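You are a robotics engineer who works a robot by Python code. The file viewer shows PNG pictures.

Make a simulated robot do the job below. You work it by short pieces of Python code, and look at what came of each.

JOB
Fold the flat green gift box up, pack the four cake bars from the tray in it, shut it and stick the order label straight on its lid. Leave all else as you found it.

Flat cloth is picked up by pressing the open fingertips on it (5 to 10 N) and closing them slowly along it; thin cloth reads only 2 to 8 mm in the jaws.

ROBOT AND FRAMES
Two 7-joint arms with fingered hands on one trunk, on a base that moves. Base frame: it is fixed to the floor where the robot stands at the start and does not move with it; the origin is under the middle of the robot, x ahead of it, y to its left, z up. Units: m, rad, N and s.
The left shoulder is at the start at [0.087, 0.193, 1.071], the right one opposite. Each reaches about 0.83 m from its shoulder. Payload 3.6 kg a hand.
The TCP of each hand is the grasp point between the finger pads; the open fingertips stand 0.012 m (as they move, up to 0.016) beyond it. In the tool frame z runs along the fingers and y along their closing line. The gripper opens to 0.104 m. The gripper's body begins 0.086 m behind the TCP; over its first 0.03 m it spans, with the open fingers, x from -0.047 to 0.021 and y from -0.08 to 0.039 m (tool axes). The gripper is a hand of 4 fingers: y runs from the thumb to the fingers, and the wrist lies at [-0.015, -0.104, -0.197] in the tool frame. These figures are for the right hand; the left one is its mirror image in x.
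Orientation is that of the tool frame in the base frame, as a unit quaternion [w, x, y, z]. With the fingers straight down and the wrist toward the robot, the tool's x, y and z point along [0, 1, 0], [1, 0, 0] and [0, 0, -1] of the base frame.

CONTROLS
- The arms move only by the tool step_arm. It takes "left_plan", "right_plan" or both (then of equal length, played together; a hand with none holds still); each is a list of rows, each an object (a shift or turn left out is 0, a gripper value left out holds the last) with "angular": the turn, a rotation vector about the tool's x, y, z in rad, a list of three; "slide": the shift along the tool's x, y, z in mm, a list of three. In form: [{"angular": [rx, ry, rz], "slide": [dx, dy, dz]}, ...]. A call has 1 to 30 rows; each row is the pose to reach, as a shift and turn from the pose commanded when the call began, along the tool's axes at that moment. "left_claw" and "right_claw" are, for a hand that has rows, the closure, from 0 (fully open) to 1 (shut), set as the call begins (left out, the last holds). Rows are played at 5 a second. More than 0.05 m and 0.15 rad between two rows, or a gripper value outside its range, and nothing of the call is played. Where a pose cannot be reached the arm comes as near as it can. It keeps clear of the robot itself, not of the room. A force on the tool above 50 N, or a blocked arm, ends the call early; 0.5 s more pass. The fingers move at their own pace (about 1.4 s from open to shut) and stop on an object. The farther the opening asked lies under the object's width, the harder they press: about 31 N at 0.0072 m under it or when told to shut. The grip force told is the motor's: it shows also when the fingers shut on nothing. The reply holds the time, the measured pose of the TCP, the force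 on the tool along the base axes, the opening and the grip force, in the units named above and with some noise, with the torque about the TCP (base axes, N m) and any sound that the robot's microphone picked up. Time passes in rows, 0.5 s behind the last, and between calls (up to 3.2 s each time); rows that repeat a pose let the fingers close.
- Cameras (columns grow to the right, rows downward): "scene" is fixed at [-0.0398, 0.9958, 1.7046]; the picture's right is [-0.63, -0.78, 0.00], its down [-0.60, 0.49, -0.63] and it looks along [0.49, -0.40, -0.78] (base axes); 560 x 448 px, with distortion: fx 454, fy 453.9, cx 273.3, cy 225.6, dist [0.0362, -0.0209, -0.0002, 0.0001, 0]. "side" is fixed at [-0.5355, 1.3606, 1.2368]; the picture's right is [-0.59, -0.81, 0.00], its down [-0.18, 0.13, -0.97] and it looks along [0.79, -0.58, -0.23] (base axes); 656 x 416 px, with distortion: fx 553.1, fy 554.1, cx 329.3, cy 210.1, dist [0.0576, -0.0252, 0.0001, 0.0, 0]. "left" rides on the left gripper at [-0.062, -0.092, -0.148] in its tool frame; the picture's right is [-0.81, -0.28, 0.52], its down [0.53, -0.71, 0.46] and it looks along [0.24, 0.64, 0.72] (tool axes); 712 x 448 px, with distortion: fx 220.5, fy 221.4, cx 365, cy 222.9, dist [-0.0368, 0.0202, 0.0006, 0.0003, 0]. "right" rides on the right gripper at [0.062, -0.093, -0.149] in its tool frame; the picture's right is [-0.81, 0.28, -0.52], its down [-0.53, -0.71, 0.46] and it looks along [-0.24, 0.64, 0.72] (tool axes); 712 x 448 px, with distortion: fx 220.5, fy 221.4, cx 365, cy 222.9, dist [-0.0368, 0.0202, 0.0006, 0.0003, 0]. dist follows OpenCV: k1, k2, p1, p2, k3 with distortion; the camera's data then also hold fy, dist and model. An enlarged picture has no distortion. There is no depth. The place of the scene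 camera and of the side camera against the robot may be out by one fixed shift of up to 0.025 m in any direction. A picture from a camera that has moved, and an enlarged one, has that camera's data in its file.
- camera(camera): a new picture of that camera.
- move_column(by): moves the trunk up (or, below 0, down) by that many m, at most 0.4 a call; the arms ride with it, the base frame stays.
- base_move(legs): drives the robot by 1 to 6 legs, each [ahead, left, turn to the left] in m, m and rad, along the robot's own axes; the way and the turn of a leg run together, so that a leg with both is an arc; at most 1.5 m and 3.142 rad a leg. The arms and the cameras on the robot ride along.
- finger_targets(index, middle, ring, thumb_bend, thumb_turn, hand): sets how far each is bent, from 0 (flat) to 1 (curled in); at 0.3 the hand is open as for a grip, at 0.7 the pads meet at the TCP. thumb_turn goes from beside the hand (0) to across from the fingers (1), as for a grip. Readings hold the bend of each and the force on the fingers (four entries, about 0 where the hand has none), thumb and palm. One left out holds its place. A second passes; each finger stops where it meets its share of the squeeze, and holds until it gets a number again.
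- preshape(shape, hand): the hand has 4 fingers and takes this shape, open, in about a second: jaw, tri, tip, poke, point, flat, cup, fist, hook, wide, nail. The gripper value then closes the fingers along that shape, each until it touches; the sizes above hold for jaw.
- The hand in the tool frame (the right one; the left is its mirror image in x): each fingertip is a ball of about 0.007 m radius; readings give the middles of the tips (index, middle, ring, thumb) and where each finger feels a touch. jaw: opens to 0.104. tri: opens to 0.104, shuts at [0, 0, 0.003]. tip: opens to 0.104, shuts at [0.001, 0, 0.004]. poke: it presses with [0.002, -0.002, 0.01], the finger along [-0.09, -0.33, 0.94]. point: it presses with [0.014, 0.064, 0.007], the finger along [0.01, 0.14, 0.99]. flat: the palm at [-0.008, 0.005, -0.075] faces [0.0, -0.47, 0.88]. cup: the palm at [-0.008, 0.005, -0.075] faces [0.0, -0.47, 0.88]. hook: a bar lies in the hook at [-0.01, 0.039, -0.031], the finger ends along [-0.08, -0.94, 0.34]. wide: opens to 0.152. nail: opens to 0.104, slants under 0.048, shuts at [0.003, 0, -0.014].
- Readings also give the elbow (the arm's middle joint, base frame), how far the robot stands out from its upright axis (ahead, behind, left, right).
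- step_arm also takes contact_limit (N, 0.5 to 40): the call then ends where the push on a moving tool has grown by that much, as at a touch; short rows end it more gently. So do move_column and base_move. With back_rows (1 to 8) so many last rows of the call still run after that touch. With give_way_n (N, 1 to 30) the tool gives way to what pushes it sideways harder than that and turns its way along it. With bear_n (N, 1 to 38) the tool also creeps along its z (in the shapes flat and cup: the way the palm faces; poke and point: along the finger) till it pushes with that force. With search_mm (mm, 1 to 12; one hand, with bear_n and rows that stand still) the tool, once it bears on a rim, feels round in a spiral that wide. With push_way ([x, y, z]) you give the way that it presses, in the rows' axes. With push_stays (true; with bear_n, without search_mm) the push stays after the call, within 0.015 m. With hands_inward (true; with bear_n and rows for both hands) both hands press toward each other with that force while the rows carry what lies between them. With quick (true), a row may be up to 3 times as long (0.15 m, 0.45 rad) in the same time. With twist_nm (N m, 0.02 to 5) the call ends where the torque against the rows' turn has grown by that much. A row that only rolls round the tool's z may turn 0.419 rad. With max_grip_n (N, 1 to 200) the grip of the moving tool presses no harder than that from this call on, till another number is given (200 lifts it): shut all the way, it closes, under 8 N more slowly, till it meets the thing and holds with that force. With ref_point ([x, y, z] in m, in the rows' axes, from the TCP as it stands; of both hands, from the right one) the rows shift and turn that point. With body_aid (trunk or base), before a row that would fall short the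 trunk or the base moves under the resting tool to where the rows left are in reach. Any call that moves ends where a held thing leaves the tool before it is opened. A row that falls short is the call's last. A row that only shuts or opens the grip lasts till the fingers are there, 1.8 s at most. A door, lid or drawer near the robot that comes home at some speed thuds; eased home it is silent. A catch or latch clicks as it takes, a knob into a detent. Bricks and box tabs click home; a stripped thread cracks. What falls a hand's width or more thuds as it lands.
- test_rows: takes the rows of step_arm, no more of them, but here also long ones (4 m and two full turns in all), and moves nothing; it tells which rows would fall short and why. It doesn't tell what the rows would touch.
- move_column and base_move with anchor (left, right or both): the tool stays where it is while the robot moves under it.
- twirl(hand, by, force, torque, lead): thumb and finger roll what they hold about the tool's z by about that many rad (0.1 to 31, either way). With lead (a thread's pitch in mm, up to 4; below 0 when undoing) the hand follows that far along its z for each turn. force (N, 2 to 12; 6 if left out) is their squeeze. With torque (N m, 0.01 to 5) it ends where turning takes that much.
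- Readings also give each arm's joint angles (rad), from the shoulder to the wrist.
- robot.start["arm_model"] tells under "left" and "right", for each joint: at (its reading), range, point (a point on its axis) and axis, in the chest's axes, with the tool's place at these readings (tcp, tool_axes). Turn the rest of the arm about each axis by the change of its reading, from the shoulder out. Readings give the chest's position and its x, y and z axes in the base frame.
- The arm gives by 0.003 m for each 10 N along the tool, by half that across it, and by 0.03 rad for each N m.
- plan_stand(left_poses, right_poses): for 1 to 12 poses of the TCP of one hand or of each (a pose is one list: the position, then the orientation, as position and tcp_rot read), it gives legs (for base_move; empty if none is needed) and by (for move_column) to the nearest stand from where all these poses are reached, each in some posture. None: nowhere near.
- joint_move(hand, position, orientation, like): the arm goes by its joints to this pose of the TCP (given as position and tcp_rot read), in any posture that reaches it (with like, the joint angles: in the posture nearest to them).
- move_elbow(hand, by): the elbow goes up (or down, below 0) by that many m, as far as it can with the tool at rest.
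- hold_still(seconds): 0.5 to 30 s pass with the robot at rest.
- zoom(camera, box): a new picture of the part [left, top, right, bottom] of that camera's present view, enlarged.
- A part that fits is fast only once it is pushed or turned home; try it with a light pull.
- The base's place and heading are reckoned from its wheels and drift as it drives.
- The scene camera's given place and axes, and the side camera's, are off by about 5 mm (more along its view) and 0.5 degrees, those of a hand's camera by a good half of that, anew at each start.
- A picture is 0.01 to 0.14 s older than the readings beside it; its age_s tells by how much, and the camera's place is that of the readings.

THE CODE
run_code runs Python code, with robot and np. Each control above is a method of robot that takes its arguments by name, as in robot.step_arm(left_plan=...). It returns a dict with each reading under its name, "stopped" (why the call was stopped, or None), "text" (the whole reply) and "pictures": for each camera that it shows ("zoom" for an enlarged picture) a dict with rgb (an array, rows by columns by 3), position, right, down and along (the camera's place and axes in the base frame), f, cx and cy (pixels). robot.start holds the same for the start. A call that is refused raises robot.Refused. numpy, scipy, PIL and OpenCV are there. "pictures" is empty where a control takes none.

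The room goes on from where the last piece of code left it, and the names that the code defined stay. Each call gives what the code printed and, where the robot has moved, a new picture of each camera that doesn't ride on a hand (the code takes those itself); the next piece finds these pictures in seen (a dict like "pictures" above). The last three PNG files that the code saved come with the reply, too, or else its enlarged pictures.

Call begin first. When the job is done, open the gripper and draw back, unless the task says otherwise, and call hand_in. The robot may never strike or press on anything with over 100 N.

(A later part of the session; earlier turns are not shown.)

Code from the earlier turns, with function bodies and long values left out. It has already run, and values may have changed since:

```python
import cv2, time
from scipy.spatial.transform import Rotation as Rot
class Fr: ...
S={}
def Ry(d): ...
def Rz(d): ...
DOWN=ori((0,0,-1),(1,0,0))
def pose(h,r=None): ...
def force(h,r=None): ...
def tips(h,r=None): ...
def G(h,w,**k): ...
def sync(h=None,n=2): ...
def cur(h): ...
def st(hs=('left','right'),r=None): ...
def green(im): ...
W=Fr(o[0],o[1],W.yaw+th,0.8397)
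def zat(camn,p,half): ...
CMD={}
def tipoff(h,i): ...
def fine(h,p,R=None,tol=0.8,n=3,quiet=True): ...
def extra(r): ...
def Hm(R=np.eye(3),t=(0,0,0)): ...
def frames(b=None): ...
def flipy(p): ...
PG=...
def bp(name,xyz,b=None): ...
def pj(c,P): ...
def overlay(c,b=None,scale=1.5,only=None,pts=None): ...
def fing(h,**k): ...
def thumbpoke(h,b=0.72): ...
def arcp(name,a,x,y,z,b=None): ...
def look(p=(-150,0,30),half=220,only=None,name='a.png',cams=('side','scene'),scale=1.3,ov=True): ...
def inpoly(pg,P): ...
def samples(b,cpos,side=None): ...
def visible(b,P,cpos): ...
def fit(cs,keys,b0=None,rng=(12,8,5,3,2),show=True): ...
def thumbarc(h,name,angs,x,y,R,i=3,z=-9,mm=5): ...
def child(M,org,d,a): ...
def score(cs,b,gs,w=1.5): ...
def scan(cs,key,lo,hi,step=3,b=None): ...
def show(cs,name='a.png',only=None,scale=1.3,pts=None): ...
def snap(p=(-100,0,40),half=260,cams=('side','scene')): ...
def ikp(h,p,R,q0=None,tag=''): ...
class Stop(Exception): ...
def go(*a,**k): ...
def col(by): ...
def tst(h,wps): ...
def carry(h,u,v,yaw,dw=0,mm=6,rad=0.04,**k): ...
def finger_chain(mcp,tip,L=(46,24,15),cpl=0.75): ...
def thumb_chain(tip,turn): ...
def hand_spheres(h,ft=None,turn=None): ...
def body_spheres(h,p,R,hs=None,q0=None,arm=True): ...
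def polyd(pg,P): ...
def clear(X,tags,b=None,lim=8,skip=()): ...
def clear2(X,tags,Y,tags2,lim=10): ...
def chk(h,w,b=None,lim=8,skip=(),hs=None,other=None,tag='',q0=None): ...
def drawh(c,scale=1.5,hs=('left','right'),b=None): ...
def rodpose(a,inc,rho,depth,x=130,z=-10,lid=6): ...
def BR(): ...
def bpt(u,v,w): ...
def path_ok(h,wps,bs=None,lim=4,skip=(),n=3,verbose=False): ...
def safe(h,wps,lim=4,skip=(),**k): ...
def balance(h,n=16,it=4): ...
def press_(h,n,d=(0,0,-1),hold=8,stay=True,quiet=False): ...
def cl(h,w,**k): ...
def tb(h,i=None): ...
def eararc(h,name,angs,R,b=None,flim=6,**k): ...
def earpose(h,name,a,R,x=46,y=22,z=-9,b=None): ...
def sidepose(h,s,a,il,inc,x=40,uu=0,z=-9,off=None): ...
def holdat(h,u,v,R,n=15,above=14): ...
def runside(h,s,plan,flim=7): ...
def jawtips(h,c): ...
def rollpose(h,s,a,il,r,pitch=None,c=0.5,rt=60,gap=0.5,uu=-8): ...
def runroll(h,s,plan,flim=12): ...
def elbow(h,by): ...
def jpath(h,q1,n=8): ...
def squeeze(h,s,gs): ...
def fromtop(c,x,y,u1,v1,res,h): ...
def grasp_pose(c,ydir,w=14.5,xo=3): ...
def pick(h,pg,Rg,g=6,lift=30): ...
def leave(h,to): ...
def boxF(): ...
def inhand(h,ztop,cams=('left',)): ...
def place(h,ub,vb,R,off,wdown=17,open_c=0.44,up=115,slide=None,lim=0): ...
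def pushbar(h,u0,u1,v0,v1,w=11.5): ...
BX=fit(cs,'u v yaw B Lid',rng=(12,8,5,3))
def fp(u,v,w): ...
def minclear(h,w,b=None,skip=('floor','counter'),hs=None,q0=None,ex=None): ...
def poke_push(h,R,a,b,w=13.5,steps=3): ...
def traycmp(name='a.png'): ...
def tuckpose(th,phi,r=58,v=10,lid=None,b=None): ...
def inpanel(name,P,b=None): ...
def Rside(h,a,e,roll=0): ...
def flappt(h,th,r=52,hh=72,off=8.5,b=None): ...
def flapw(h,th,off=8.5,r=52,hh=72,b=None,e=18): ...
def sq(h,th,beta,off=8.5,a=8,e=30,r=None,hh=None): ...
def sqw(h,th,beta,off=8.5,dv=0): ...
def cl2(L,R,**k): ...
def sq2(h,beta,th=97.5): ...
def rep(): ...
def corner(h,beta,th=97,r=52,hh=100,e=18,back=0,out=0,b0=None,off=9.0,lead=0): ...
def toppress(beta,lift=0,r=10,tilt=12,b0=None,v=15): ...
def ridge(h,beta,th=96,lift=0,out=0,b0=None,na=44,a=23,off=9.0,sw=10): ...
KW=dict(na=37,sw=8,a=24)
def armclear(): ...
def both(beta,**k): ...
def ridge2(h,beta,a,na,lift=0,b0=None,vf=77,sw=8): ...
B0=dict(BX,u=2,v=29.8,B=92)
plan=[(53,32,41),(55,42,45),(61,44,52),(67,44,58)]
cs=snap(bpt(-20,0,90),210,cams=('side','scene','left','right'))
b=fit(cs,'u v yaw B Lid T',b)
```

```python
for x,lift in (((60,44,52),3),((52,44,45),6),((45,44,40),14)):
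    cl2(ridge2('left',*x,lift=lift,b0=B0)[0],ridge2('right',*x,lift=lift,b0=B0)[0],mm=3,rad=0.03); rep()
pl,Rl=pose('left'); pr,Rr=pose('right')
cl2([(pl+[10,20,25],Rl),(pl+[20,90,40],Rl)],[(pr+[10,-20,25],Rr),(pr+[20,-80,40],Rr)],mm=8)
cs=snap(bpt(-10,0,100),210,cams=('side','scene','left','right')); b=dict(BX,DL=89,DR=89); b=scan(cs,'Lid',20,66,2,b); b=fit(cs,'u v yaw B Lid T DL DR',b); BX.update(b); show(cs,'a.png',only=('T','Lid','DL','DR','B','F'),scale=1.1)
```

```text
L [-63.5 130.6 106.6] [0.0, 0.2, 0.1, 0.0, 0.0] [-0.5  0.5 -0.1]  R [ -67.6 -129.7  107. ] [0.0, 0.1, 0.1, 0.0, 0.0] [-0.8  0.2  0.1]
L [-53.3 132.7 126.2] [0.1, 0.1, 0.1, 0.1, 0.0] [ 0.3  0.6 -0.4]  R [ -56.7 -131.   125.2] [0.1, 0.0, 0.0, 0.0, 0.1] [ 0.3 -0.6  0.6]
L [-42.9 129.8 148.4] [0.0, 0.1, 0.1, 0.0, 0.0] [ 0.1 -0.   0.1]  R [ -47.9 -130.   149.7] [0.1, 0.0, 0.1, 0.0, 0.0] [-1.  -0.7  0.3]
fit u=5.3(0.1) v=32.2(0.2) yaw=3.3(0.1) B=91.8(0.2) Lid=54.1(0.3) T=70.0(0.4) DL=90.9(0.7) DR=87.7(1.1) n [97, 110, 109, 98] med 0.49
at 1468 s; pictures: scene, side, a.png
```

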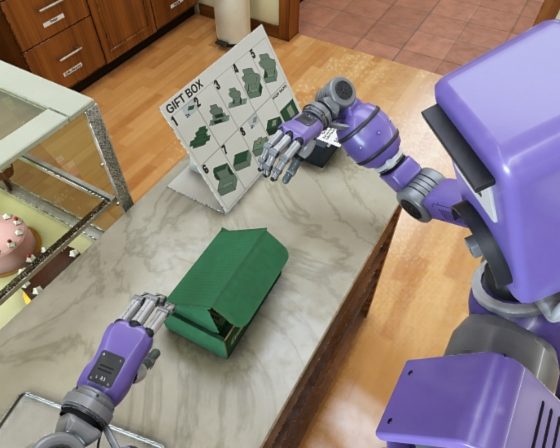

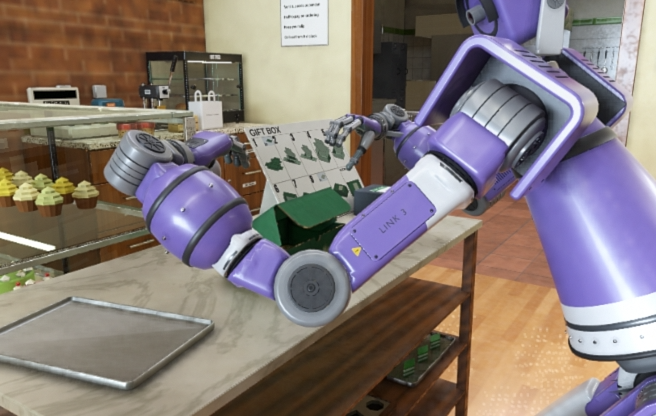

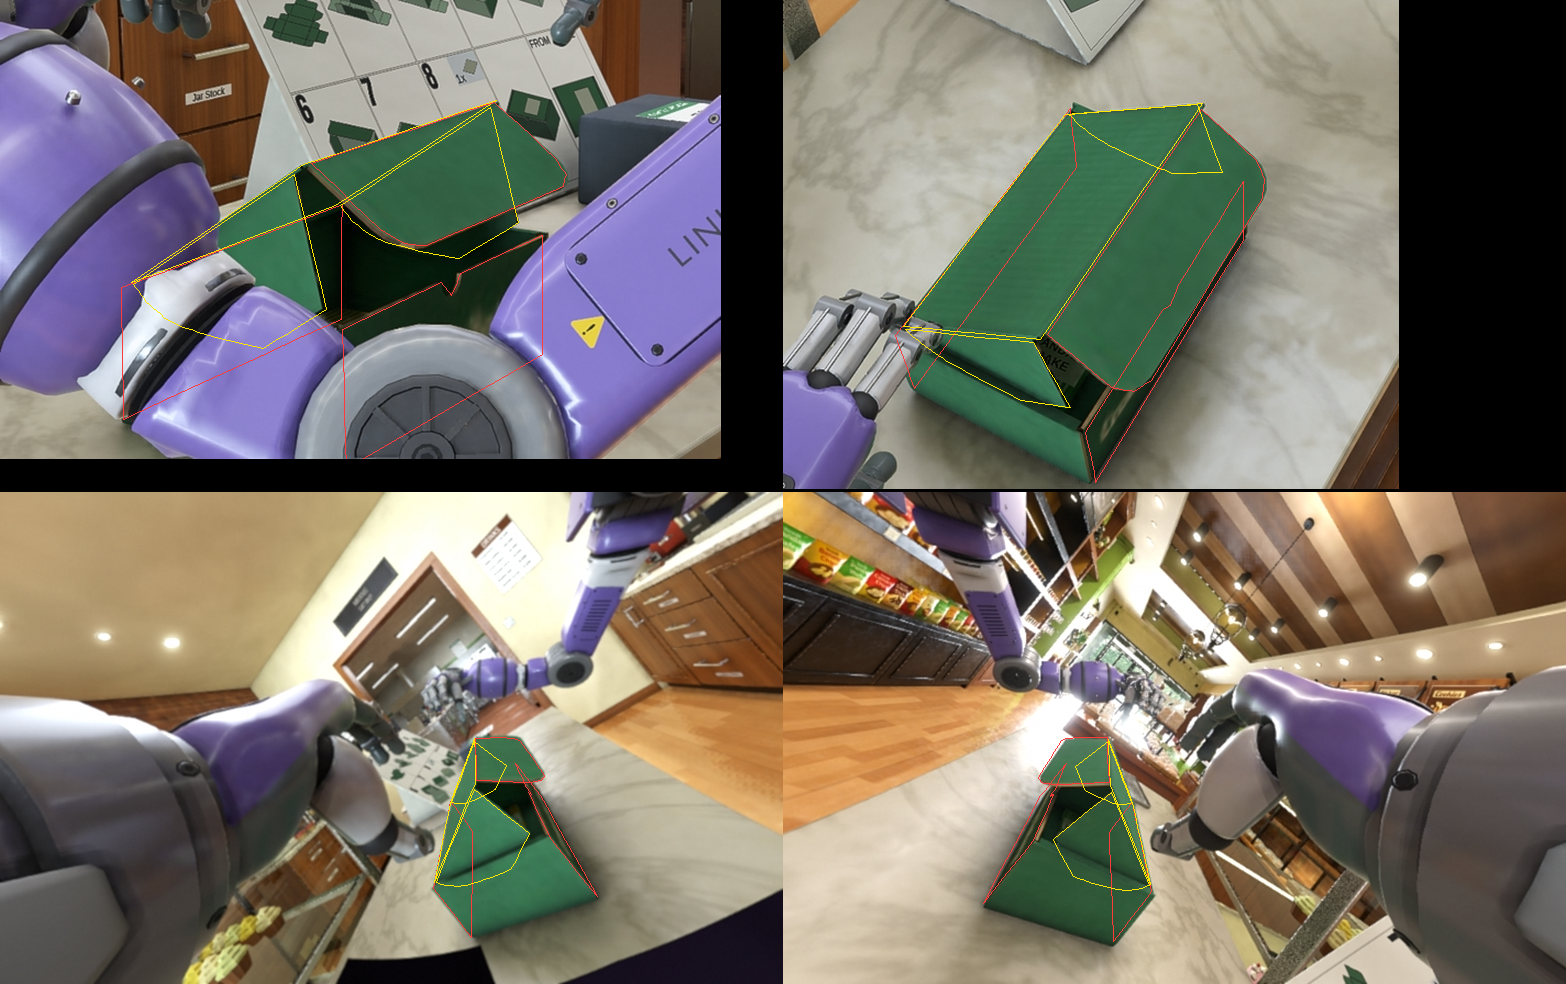

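```python
BX.update(DL=89,DR=89,u=4.5,v=31.5)
G('right',(None,None),c=0.3,hold=3,quiet=True); ftR=np.array(S['right_fingertips'])*1000; ftL=np.array(S['left_fingertips'])*1000; print(ftR,ftL)
def backstop(gap=2,w=52,tilt=6,b0=None):
    b=b0 or BX; R=Rz(b['yaw'])@Ry(-tilt)@Rz(90)@DOWN@Rz(0)
    d=R@(ftR[0]-ftR[3]); dd=Rz(-b['yaw'])@d; R=Rz(np.degrees(np.arctan2(dd[0],dd[1])))@R
    P=bp('B',(w,0,-(9.5+gap)),b); return (P-R@((ftR[0]+ftR[3])/2),R)
wb=backstop(); print((wb[0]+ftR@wb[1].T-[BX['u'],BX['v'],0])@BR())
qr=chk('right',wb,lim=12,q0=[1.3,0.45,-0.6,1.2,1.3,-1.5,-0.7]); print(qr.round(2)); Y=body_spheres('right',*wb,q0=qr)
def tuckin(beta,T,off=8.5,rT=42,b0=None,Tend=110,v=0):
    "left thumb on the tuck; the hand is so turned that its fingers touch the lid at T=Tend"
    b=dict(b0 or BX); b['Lid']=beta+90-b['B']; b['T']=Tend; P=bp('T',(rT,v,-8.5),b); lo,hi=-60,40
    for _ in range(25):
        m=(lo+hi)/2; R=Rz(b['yaw'])@Ry(m)@DOWN; z=inpanel('Lid',P+(ftL[:3]-ftL[3])@R.T,b)[:,2].max()
        if z<-8.5: lo=m
        else: hi=m
    b['T']=T; P=bp('T',(rT,v,-off),b); return (P-R@ftL[3],R),b,lo
q=[1.5,0.6,-1.1,2.0,0.6,-1.6,1.1]
for beta,T in ((56,70),(56,90),(56,110),(62,110),(68,110)):
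    w,b,m=tuckin(beta,T); q=chk('left',w,b=b,lim=10,other=Y,q0=q,tag=f'{beta} {T} {m:.0f}'); print('     ',q.round(2),((bp('T',(71,0,0),b)-[BX['u'],BX['v'],0])@BR()).round(1),inpanel('Lid',ftL[:3]@w[1].T+w[0],b).round().tolist())
```

```text
[[  6.1  42.1   3.6]
 [-11.6  43.4   3.8]
 [-27.   42.9  -0.2]
 [ -0.1 -43.9   3.3]] [[ -5.6  38.    4.3]
 [ 10.1  40.5   4.1]
 [ 27.3  39.9  -0.2]
 [  0.  -39.7   3.1]]
[[ 85.34441143  43.10926311  54.91289165]
 [103.01618414  43.1519778   56.56414107]
 [117.84037245  41.59324671  62.15196699]
 [ 85.34441143 -43.10926311  55.85932469]]
 r [92. 37. 59.]  {'B': (-2.3, 'thumb2'), 'Lid': (-1.0, 'thumb2')}
[ 1.62  0.05 -0.75  0.88  1.21 -1.38 -1.06]
56 70 -10 l [-45.  29. 155.]  q6 {'Lid': (6.8, 'index3'), 'T': (-0.5, 'thumb3')}
      [ 1.62  0.45 -1.11  2.23  0.5  -1.96  1.33] [-106.2    0.   121. ] [[111.0, -6.0, -15.0], [109.0, 10.0, -17.0], [113.0, 27.0, -20.0]]
56 90 -10 l [-36.  29. 142.]  {'Lid': (0.9, 'index3'), 'T': (-0.5, 'thumb3')}
      [ 1.61  0.46 -1.13  2.2   0.47 -1.92  1.32] [-88.8   0.  103.5] [[97.0, -6.0, -9.0], [95.0, 10.0, -11.0], [99.0, 27.0, -14.0]]
56 110 -10 l [-25.  30. 133.]  {'Lid': (-0.0, 'index3'), 'T': (-0.5, 'thumb3')}
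      [ 1.6   0.47 -1.14  2.16  0.46 -1.87  1.31] [-66.5   0.   93. ] [[82.0, -6.0, -8.0], [80.0, 10.0, -10.0], [84.0, 27.0, -13.0]]
62 110 -16 l [-29.  30. 122.]  {'Lid': (-0.0, 'index3'), 'T': (-0.5, 'thumb3')}
      [ 1.56  0.49 -1.22  2.23  0.3  -1.85  1.36] [-67.    0.   78.5] [[82.0, -6.0, -8.0], [80.0, 10.0, -10.0], [84.0, 27.0, -13.0]]
68 110 -22 l [-33.  29. 111.]  {'F': (9.7, 'thumb3'), 'Lid': (0.0, 'index3'), 'T': (-0.5, 'thumb3')}
      [ 1.53  0.51 -1.31  2.27  0.13 -1.83  1.4 ] [-66.   0.  64.] [[82.0, -6.0, -9.0], [80.0, 10.0, -10.0], [84.0, 27.0, -13.0]]
at 1469 s; pictures: scene, side
```

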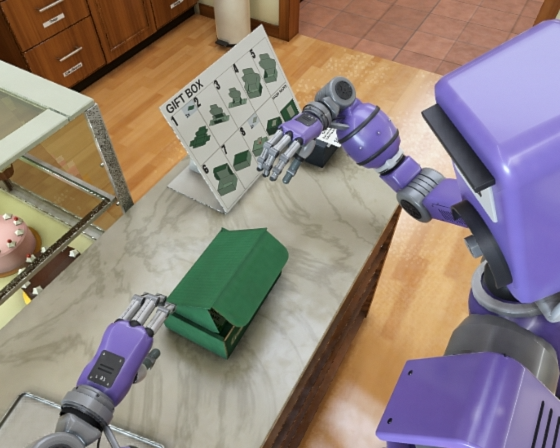

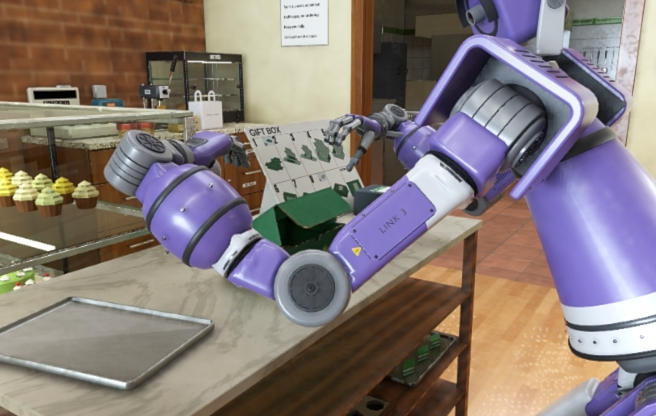

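```python
sync(); wb=backstop(gap=1.5,w=54,tilt=0); chk('right',wb,lim=12,q0=qr)
p,R=cur('right'); ws=[(p+[40,10,10],Rside('right',-35,55)),(wb[0]+[15,-60,130],BR()@Ry(-5)@Rz(80)@DOWN),(wb[0]+[12,0,50],wb[1]),(wb[0]+[10,0,0],wb[1])]
safe('right',ws,mm=14,rad=0.08,quiet=True,hold=1); fine('right',wb[0]+[6,0,0],wb[1]); fine('right',*wb); print(tb('right').tolist(),S['right_finger forces']); st('right')
w0,b,m=tuckin(56,70,off=18); p,R=cur('left')
ws=[(p+[-10,10,10],Rside('left',-15,55)),(w0[0]+[0,110,70],BR()@Ry(-10)@Rz(-15)@DOWN),(w0[0]+[-5,0,45],w0[1]),w0]
safe('left',ws,mm=14,rad=0.08,quiet=True,hold=1); fine('left',*w0); st('left'); armclear()
cs=snap(bpt(-20,0,100),200,cams=('side','scene','left','right')); b=fit(cs,'u v yaw B Lid T'); show(cs,'a.png',only=('T','Lid','DL','DR','B','F'),scale=1.1)
```

```text
r [92. 37. 61.]  {'B': (-0.3, 'thumb2'), 'Lid': (1.2, 'thumb2')}
[[85.1, 41.9, 57.9], [102.8, 42.0, 57.7], [117.9, 41.2, 61.5], [85.2, -44.3, 58.2]] [0.0, 0.0, 0.0, 0.0, 0.1, 0.0]
R p[92.6 36.1 61.5] z[ 0. -0. -1.] y[ 0.01  1.   -0.  ] F[ 0.4  0.2 -0.3] op 71.9 g 0.2 ff[0.0, 0.0, 0.0, 0.0, 0.1, 0.0] q[ 1.76  0.03 -0.97  0.65  1.49 -1.35 -1.11]
L p[-50.6  28.6 162. ] z[ 0.17  0.01 -0.99] y[0.98 0.06 0.17] F[-0.2  0.1 -0.5] op 63.3 g 0.1 ff[0.0, 0.1, 0.0, 0.0, 0.0, 0.0] q[ 1.97  0.54 -1.45  2.24  0.73 -1.79  1.63]
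     [('l', [-175.0, 326.0, 307.0], {}), ('r', [-162.0, -185.0, 253.0], {'counter': (50.8, 'middle3')})]
fit u=5.6(0.3) v=31.3(0.3) yaw=3.0(0.1) B=92.9(0.4) Lid=53.7(0.7) T=65.2(0.8) n [125, 31, 44, 2] med 0.36
at 1491 s; pictures: scene, side, a.png
```

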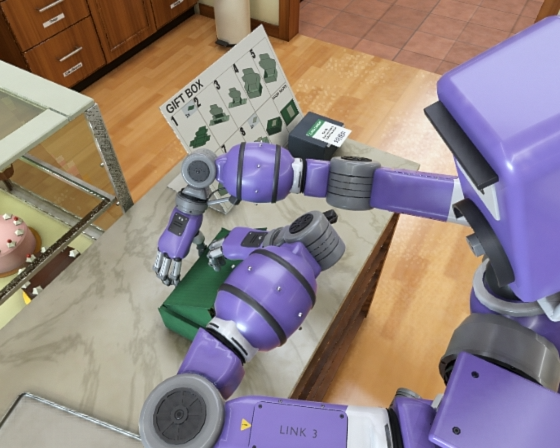

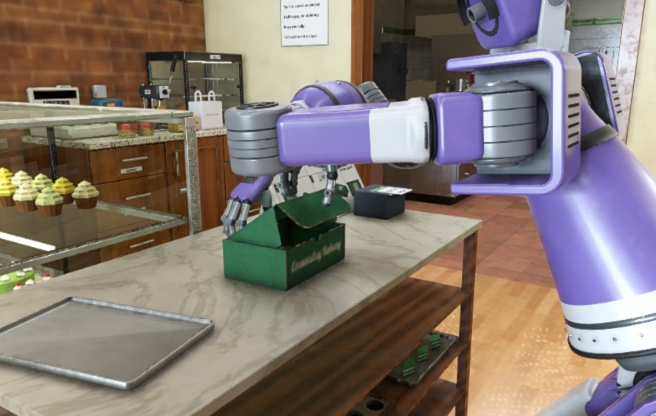

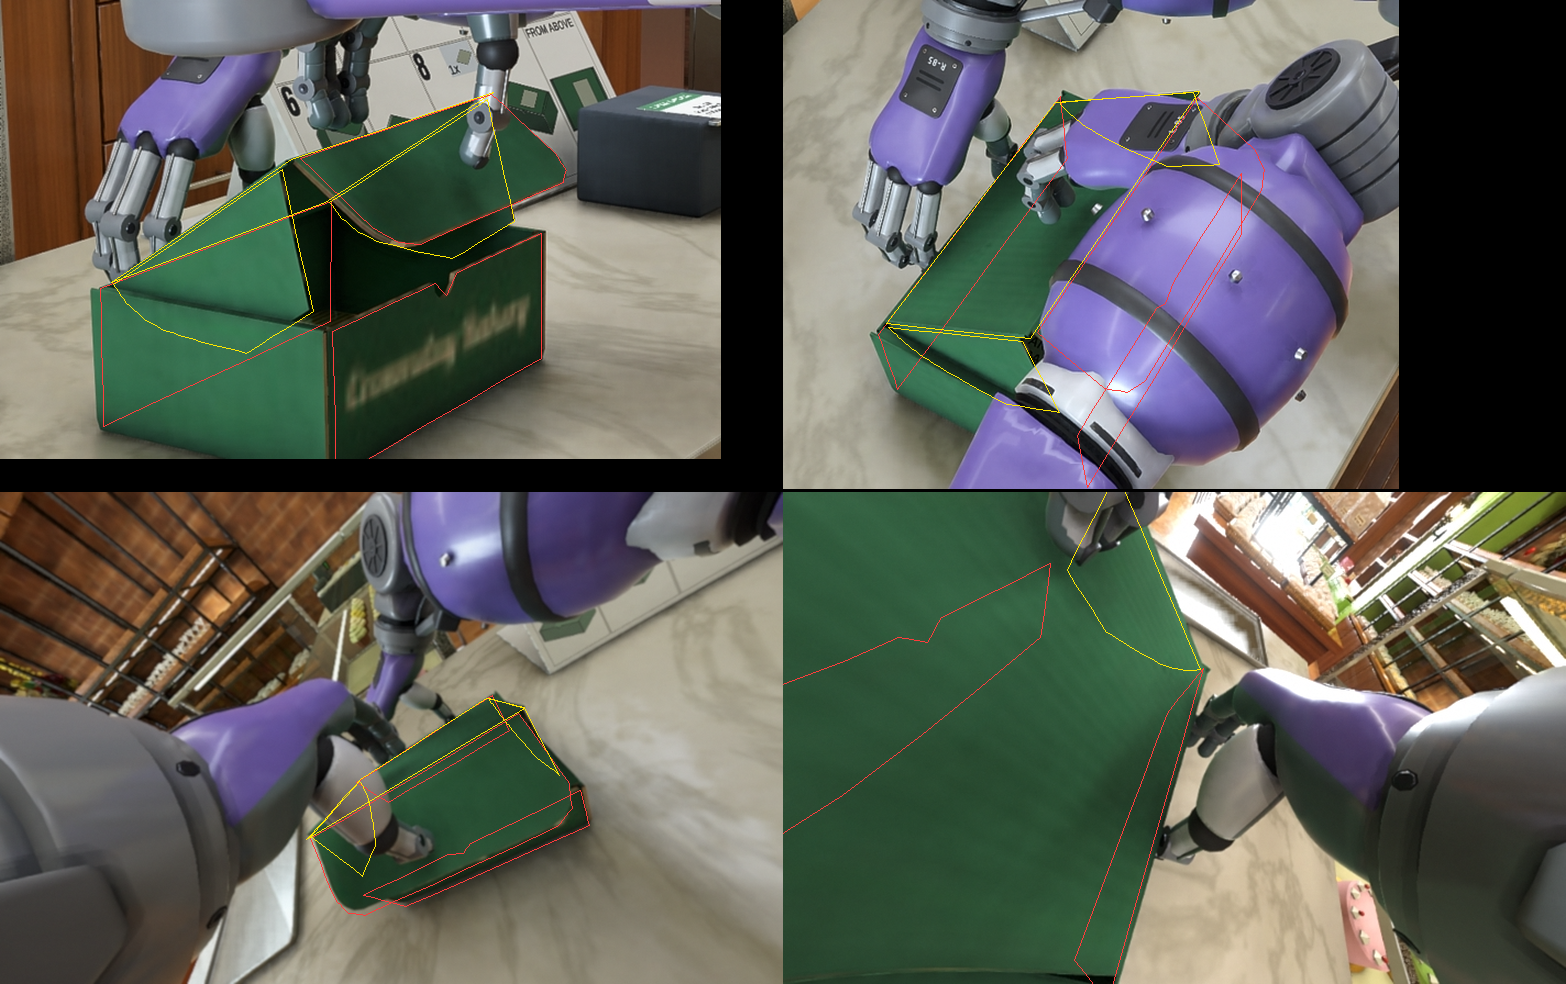

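```python
B0=dict(BX,u=5.5)
def tk(beta,T,clr=0,**k):
    w,b,m=tuckin(beta,T,b0=B0,**k); P=w[0]+w[1]@ftL[3]; R=Rz(B0['yaw'])@Ry(m-clr)@DOWN; return (P-R@ftL[3],R)
def rep2(): print(tb('left',3),S['left_finger forces'][:5],force('left').round(1),' R',S['right_finger forces'][:5])
for T in (74,86,98,109):
    cl('left',tk(55.5,T,clr=4),mm=2.5,hold=1); rep2()
cs=snap(bpt(-30,0,100),170,cams=('side','left')); b=scan(cs,'T',90,120,2); b=fit(cs,'u yaw B Lid T',b); BX.update(b); show(cs,'a.png',only=('T','Lid','DL','DR','B','F'),scale=1.2)
print(((bp('T',[(71,-70,0),(71,70,0)])-[BX['u'],BX['v'],0])@BR()).round(1))
```

```text
[-86.4  -0.9 144.7] [0.1, 0.1, 0.0, 0.1, 0.9] [-1.5  0.3  0.9]  R [0.0, 0.1, 0.0, 0.0, 0.0]
[-81.2  -1.  136.8] [0.1, 0.0, 0.1, 0.0, 1.9] [-2.   0.7  2. ]  R [0.0, 0.0, 0.0, 0.1, 0.1]
[-75.3   1.1 128.9] [0.0, 0.0, 0.1, 0.0, 2.3] [-1.9  0.6  1.2]  R [0.8, 0.1, 0.1, 0.0, 0.2]
[-69.3  -1.6 126.9] [0.1, 0.0, 0.0, 0.0, 3.9] [-3.5  0.6  1.5]  R [1.6, 0.0, 0.1, 0.1, 0.8]
fit u=8.4(0.1) yaw=2.7(0.1) B=92.8(0.5) Lid=58.8(0.6) T=107.3(0.5) n [122, 113] med 0.30
[[-71.7 -70.   79.9]
 [-71.7  70.   79.9]]
at 1496 s; pictures: scene, side, a.png
```

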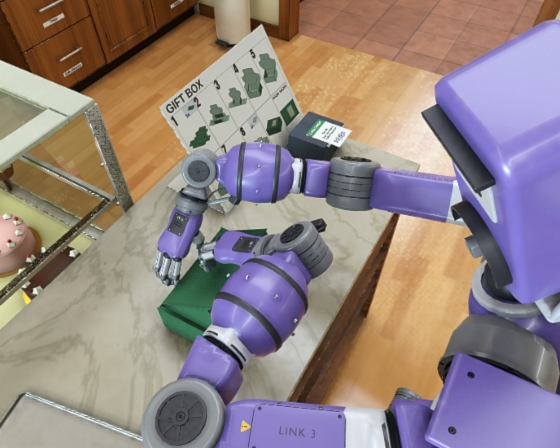

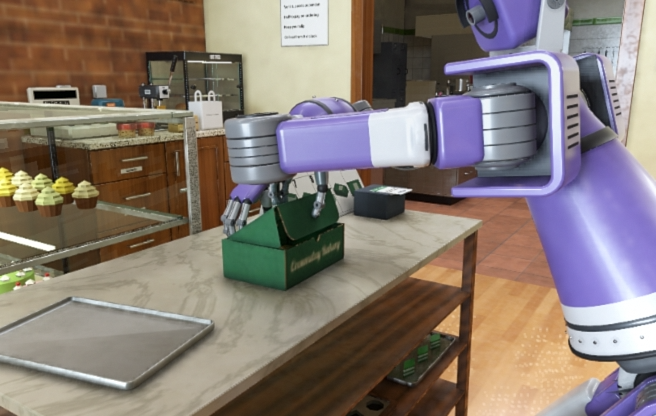

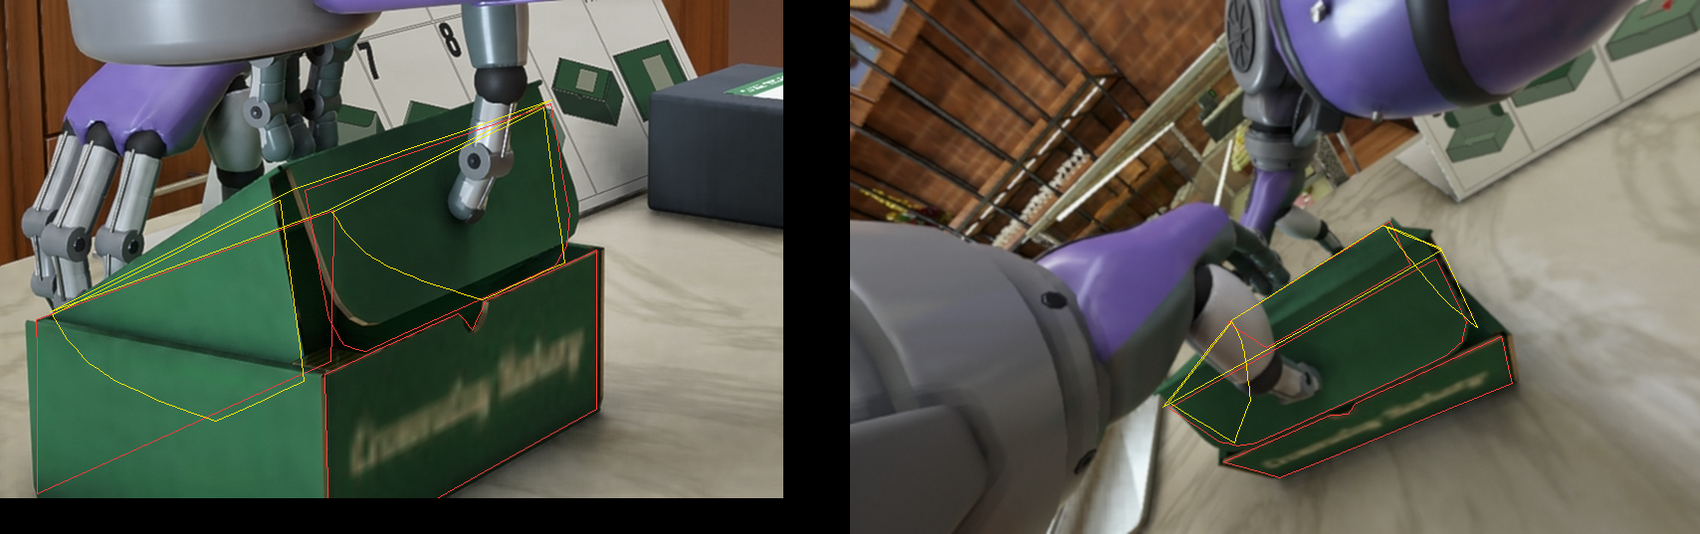

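```python
best=None
for L in (50,52,54):
    for T in (100,104,108,112):
        b=dict(BX,Lid=L,T=T,B=92.5,u=8); s_=score(cs,b,[cv2.GaussianBlur(green(c['rgb']),(0,0),0.7) for c in cs])
        if best is None or s_>best[0]: best=(s_,b)
b=fit(cs,'u v yaw Lid T',best[1],rng=(4,3,2)); BX.update(b); show(cs,'a.png',only=('T','Lid','DL','DR','B','F'),scale=1.2)
print(((bp('T',[(71,-70,0),(71,70,0)])-[BX['u'],BX['v'],0])@BR()).round(1), inpanel('T',tips('left')[3]).round(1), inpanel('Lid',tips('left')[:3]).round(1))
```

```text
fit u=8.3(0.1) v=30.3(0.2) yaw=2.8(0.1) Lid=55.6(0.2) T=102.8(0.3) n [109, 110] med 0.35
[[-76.3 -70.   90.5]
 [-76.3  70.   90.5]] [35.6 -0.8 -8.9] [[ 88.6  -5.6 -16.7]
 [ 87.   10.2 -18.6]
 [ 90.6  27.3 -21.1]]
at 1496 s; pictures: a.png
```

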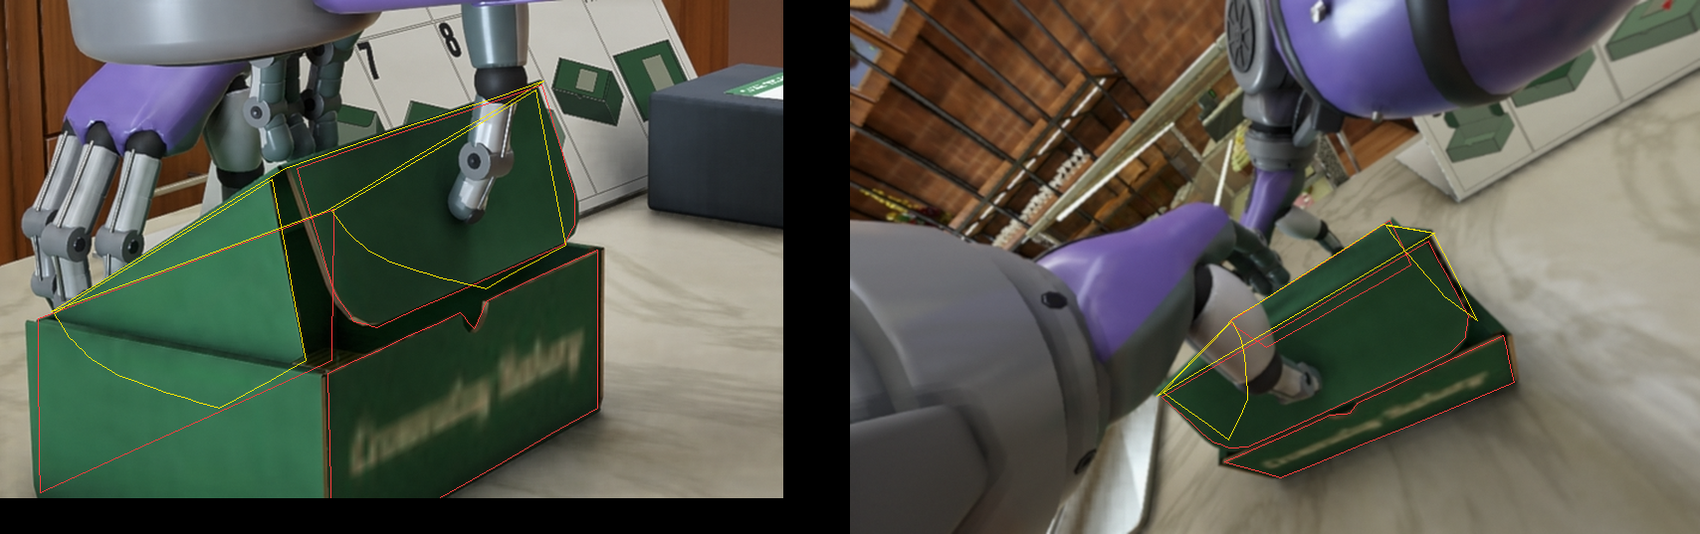

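```python
B0=dict(BX,u=9)
cl('left',tk(58,111.5,clr=2,rT=38),mm=2,hold=2); rep2()
cs=snap(bpt(-30,0,100),150,cams=('side','left')); b=scan(cs,'T',100,118,1.5); b=fit(cs,'u v yaw Lid T',b,rng=(4,3,2)); BX.update(b); show(cs,'a.png',only=('T','Lid','F'),scale=1.2)
print(((bp('T',[(71,-70,0),(71,70,0)])-[BX['u'],BX['v'],0])@BR()).round(1), inpanel('T',tips('left')[3]).round(1), inpanel('Lid',tips('left')[:3]).round(1))
```

```text
[-68.2   0.6 120.9] [0.1, 0.0, 0.0, 0.1, 4.1] [-3.6 -0.1  2.2]  R [1.5, 0.0, 0.0, 0.0, 1.4]
fit u=8.2(0.1) v=31.1(0.3) yaw=2.7(0.1) Lid=54.5(0.4) T=103.1(0.6) n [77, 112] med 0.40
[[-75.7 -70.   93. ]
 [-75.7  70.   93. ]] [42.2 -0.3 -2.3] [[ 80.8  -5.6  -9.7]
 [ 79.1  10.1 -11.5]
 [ 82.4  27.3 -14.2]]
at 1498 s; pictures: scene, side, a.png
```

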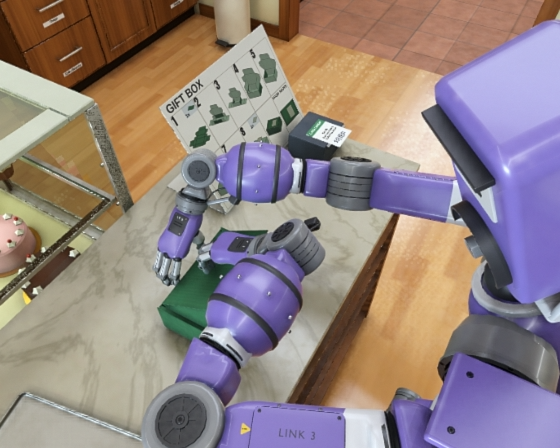

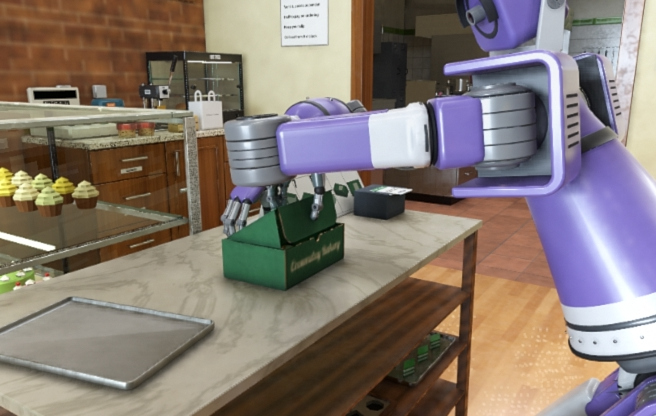

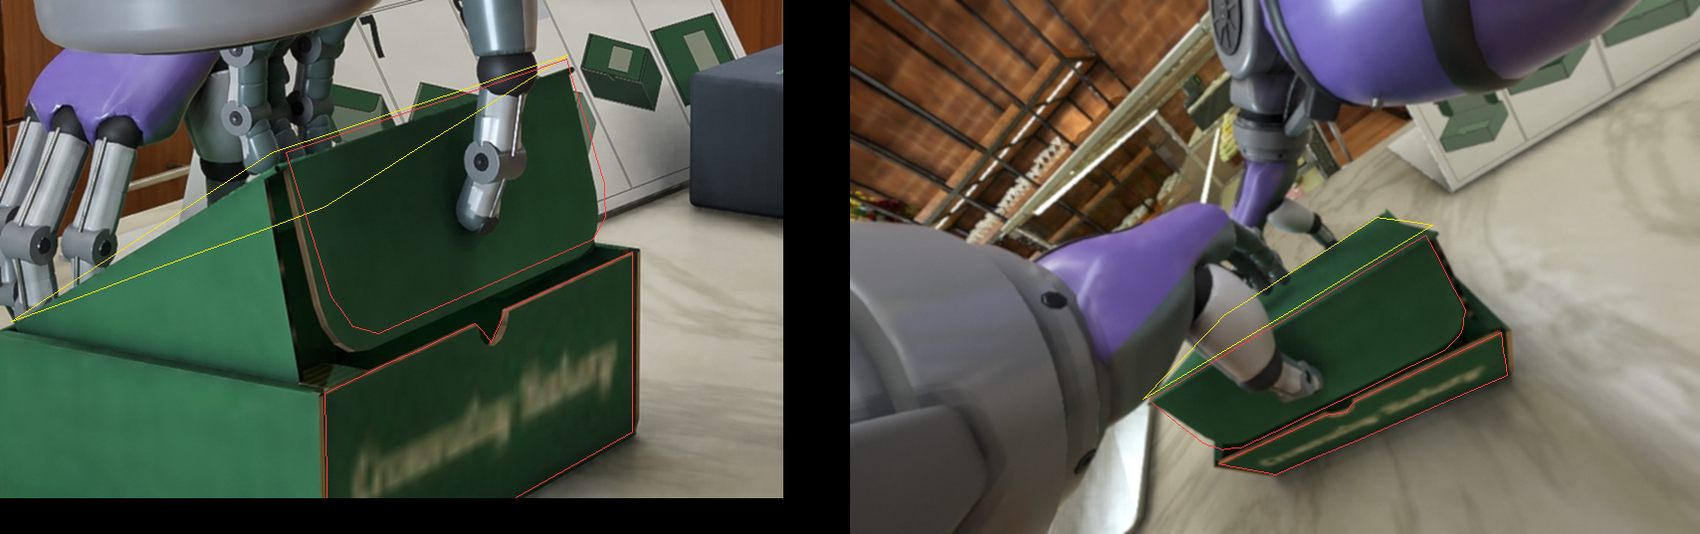

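```python
def gridfit(cs,Ls,Ts,Bs=(92.5,),**fix):
    gs=[cv2.GaussianBlur(green(c['rgb']),(0,0),0.7) for c in cs]; out=[]
    for B_ in Bs:
        for L in Ls:
            for T in Ts:
                b=dict(BX,Lid=L+92.5-B_,T=T,B=B_,**fix); out.append((score(cs,b,gs),b))
    out.sort(key=lambda x:-x[0]); print([(round(s,2),b['B'],b['Lid'],b['T']) for s,b in out[:5]]); return out[0][1]
b=gridfit(cs,np.arange(55,60.1,0.7),np.arange(102,117,1.5),(90,92.5)); BX.update(b)
cz=[zat('side',bpt(-70,70,90),55),zat('left',bpt(-70,-70,85),55)]
show(cs+cz,'a.png',only=('T','Lid','F'),scale=1.1)
print(((bp('T',[(71,-70,0),(71,70,0)])-[BX['u'],BX['v'],0])@BR()).round(1), inpanel('T',tips('left')[3]).round(1), inpanel('Lid',tips('left')[:3]).round(1))
```

```text
[(np.float32(23.38), 90, np.float64(61.70000000000002), np.float64(106.5)), (np.float32(23.19), 90, np.float64(62.400000000000034), np.float64(105.0)), (np.float32(22.9), 90, np.float64(62.400000000000034), np.float64(106.5)), (np.float32(22.81), 90, np.float64(62.400000000000034), np.float64(103.5)), (np.float32(22.81), 90, np.float64(61.70000000000002), np.float64(105.0))]
[[-68.8 -70.   80.1]
 [-68.8  70.   80.1]] [30.9 -0.3 -7.7] [[ 82.6  -5.6 -14.5]
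 [ 80.7  10.1 -16.2]
 [ 83.8  27.3 -19.2]]
at 1498 s; pictures: a.png
```

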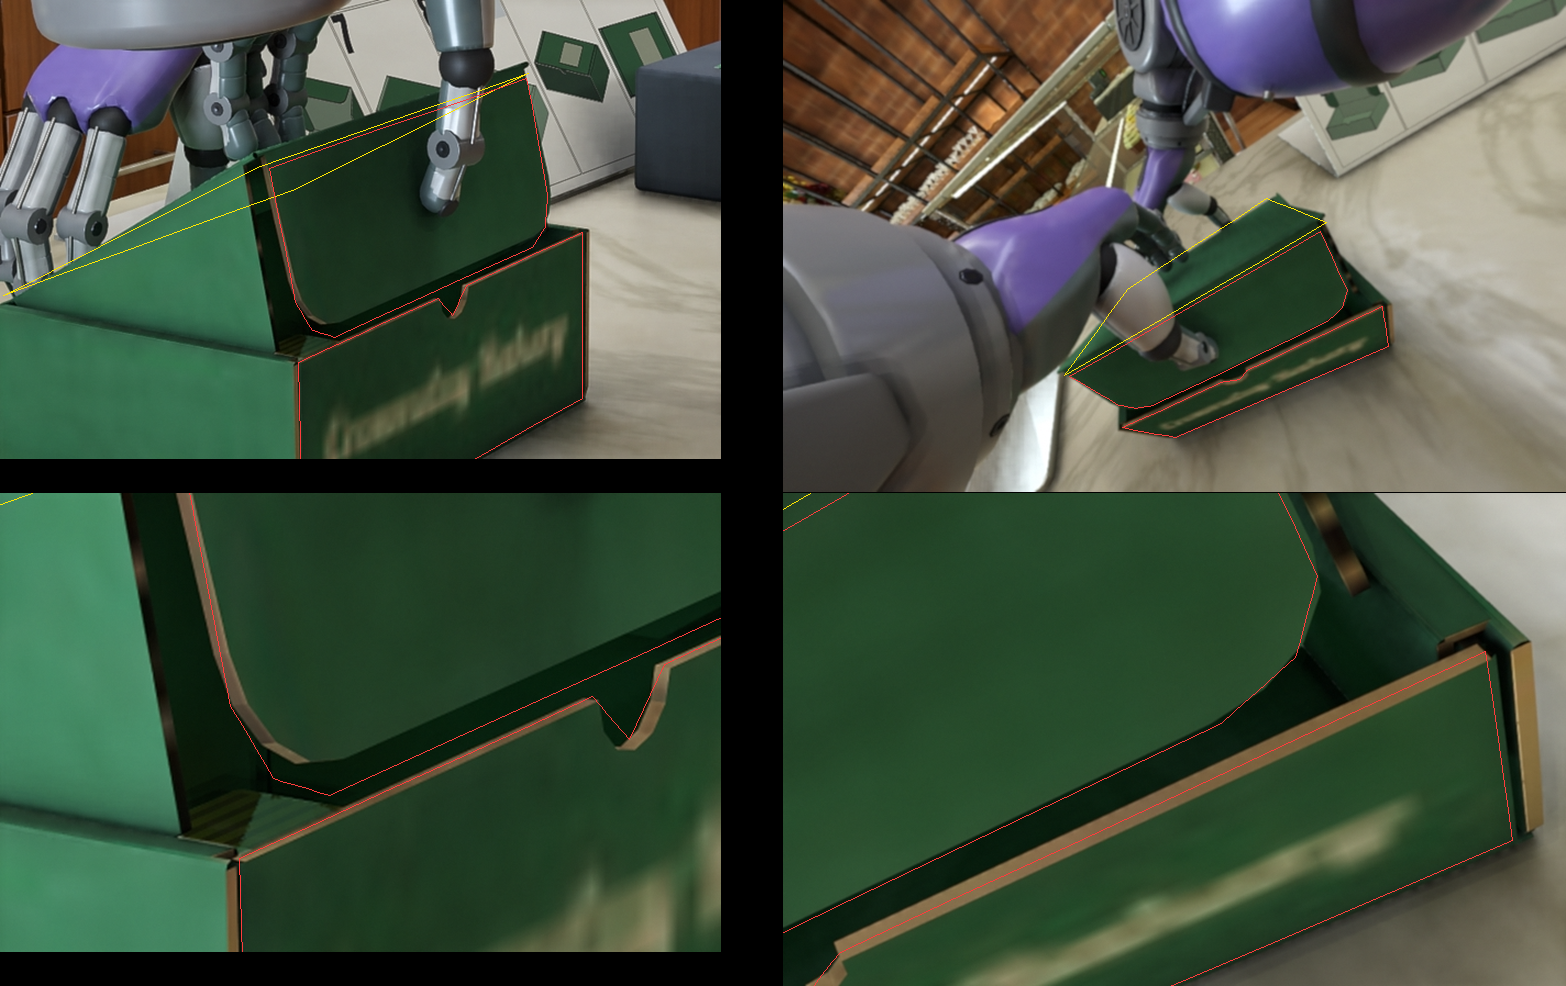

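```python
p0,R0=pose('left'); Hh=bp('Lid',(0,0,0)); ax=BR()@np.array([0,-1.,0])
def about(db,dr):
    Q=Rot.from_rotvec(ax*np.radians(db)).as_matrix(); return (Hh+Q@(p0+BR()@[dr*0.96,0,-dr*0.28]-Hh),Q@R0)
print(about(10,0)[0]-p0)
for db,dr in ((0,2.3),(4,2.5),(8,2.5),(12,2.3)):
    cl('left',about(db,dr),mm=1.5,rad=0.02,hold=1); rep2()
    if np.linalg.norm(force('left'))>12: break
cs=snap(bpt(-30,0,90),150,cams=('side','left'))
cz=[zat('side',bpt(-70,70,85),55),zat('left',bpt(-70,-70,80),55)]
b=gridfit(cs,np.arange(58,72.1,1),np.arange(102,117,2),(91,)); BX.update(b); show(cs+cz,'a.png',only=('Lid',),scale=1.1)
```

```text
[ -7.00428802  -0.33268871 -18.80893155]
[-64.8  -0.2 119.2] [0.0, 0.0, 0.0, 0.0, 4.0] [-2.7  0.6  2.3]  R [2.0, 0.0, 0.1, 0.1, 1.2]
[-68.2   0.9 113.2] [0.0, 0.0, 0.0, 0.0, 3.3] [-2.5 -0.7  2.4]  R [1.2, 0.1, 0.0, 0.1, 0.9]
[-70.4  -0.1 101.6] [0.0, 0.1, 0.0, 0.1, 2.7] [-2.8 -0.   1.5]  R [1.2, 0.1, 0.0, 0.1, 0.6]
[-68.9  -0.7  91. ] [0.6, 0.1, 0.0, 0.0, 2.1] [-2.9 -0.2  1.8]  R [1.3, 0.0, 0.1, 0.0, 0.7]
[(np.float32(21.02), 91, np.float64(61.5), np.int64(110)), (np.float32(20.77), 91, np.float64(61.5), np.int64(108)), (np.float32(20.53), 91, np.float64(60.5), np.int64(106)), (np.float32(20.34), 91, np.float64(62.5), np.int64(112)), (np.float32(20.3), 91, np.float64(60.5), np.int64(108))]
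at 1505 s; pictures: scene, side, a.png
```

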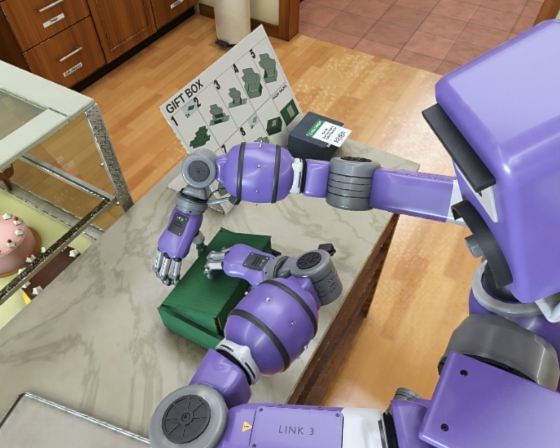

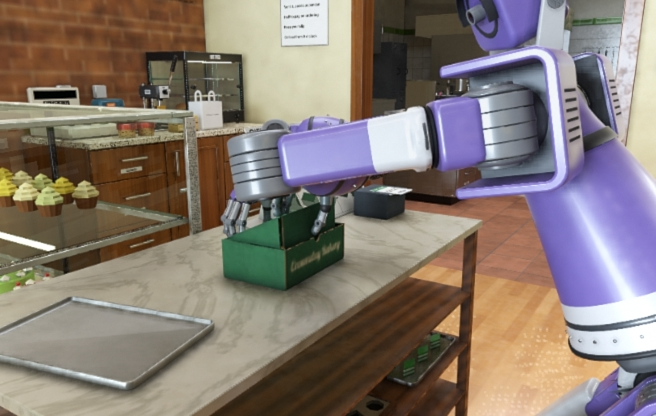

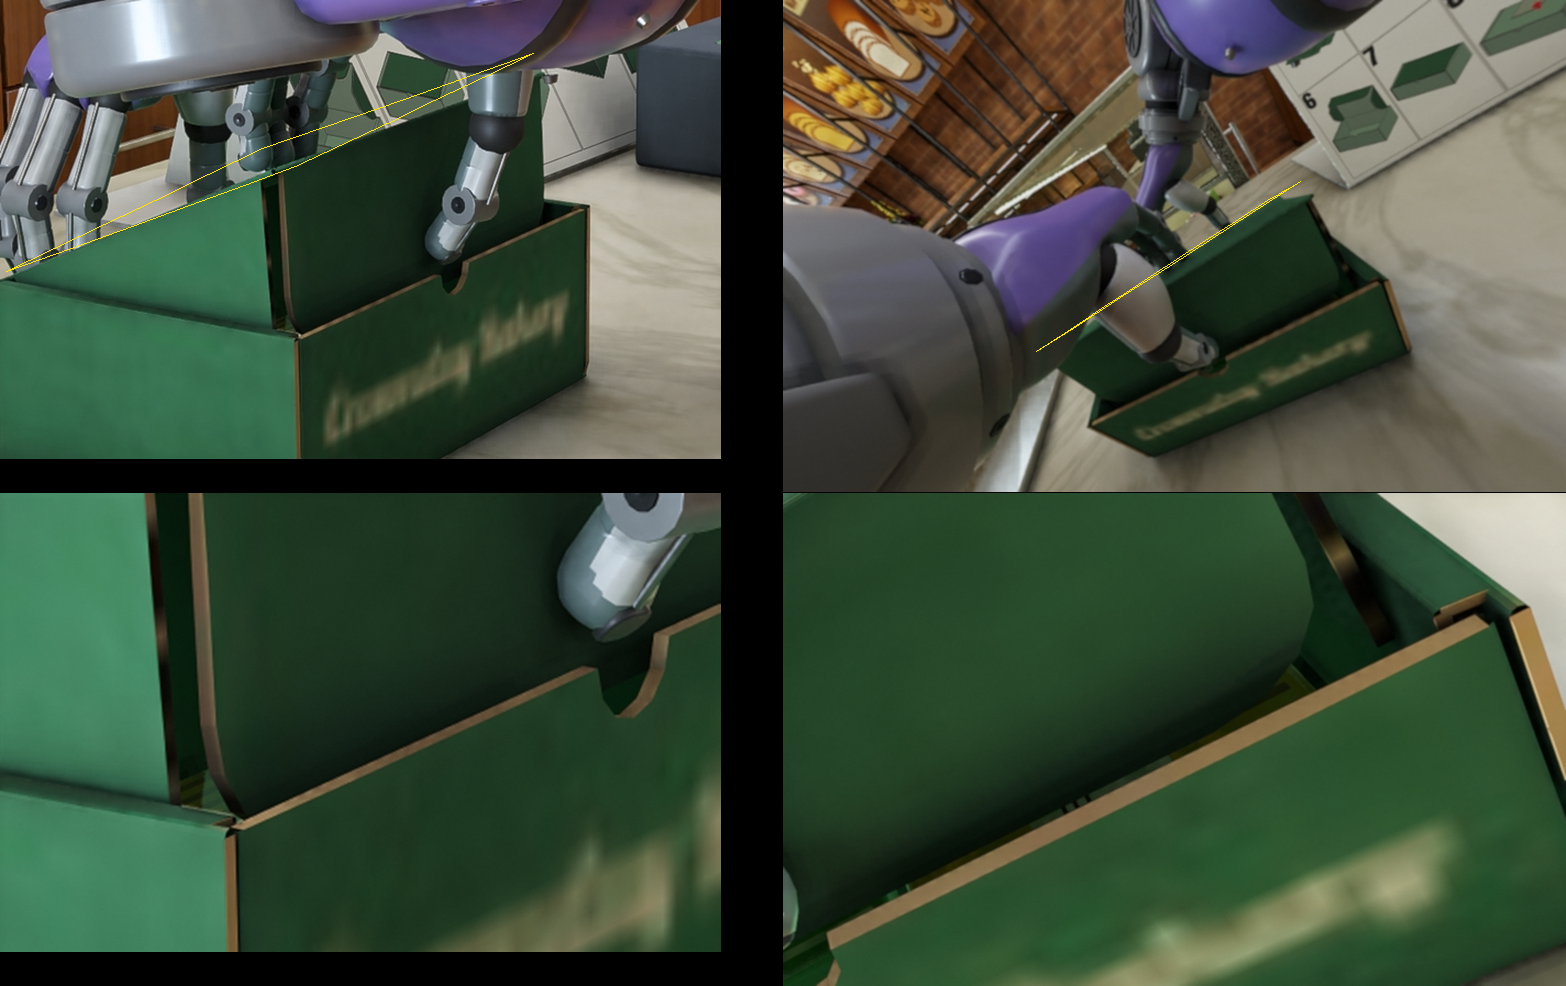

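```python
BX.update(B=91.5,Lid=65,T=108); p1,R1=pose('left'); Lx=frames()['Lid'][:3,0]; ti=tips('left')[0]; print(inpanel('Lid',ti))
def onlid(dx,tilt):
    R=BR()@Ry(tilt)@DOWN; return (ti+Lx*dx-R@tipoff('left',0),R)
t0=np.degrees(np.arctan2(-(Rz(-BX['yaw'])@R1)[0,2],-R1[2,2])); print(t0)
cl('left',onlid(10,t0+2),mm=1.5,rad=0.02,hold=1); rep2()
cl('left',onlid(30,-14),mm=2.5,rad=0.02,hold=1); rep2()
p,R=pose('right'); CMD['right']=(p,R)
safe('right',[(p+[14,0,0],R),(p+[14,-10,70],R),(p+[-10,-130,120],R),(np.array([-20,-230,180.]),Rz(55)@DOWN)],mm=12,quiet=True,hold=1,lim=0,skip=('B','Lid'))
cs=snap(bpt(-20,0,90),160,cams=('side','left','right'))
b=gridfit(cs,np.arange(60,72.1,1),np.arange(100,111,2),(91,)); b=fit(cs,'u v yaw B Lid T',b,rng=(4,3,2)); BX.update(b); show(cs,'a.png',only=('Lid','T','F','B'),scale=1.1); print(inpanel('Lid',tips('left')))
```

```text
[76.68521656 -7.12238002 -8.28671311]
-22.288649404448517
[-77.7   0.1  95.7] [1.4, 1.4, 0.1, 0.0, 0.6] [ 1.6 -0.5  2.4]  R [0.0, 0.1, 0.1, 0.1, 0.1]
[-100.7   -1.8  112.8] [0.0, 0.2, 0.1, 0.0, 0.0] [0.  0.  0.2]  R [0.1, 0.0, 0.0, 0.0, 0.1]
[(np.float32(8.4), 91, np.float64(61.5), np.int64(102)), (np.float32(7.09), 91, np.float64(62.5), np.int64(104)), (np.float32(6.69), 91, np.float64(61.5), np.int64(104)), (np.float32(5.62), 91, np.float64(61.5), np.int64(100)), (np.float32(5.34), 91, np.float64(62.5), np.int64(102))]
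fit u=3.6(0.1) v=30.9(0.2) yaw=2.7(0.1) B=90.8(0.4) Lid=61.4(0.5) T=106.7(0.5) n [112, 94, 115] med 0.37
[[103.95269686  -7.35101077  -0.40461752]
 [104.62935437   9.2441663    0.45691178]
 [107.02579881  25.64561579  -3.45071006]
 [164.29827447  -2.13172284  52.16667023]]
at 1517 s; pictures: scene, side, a.png
```

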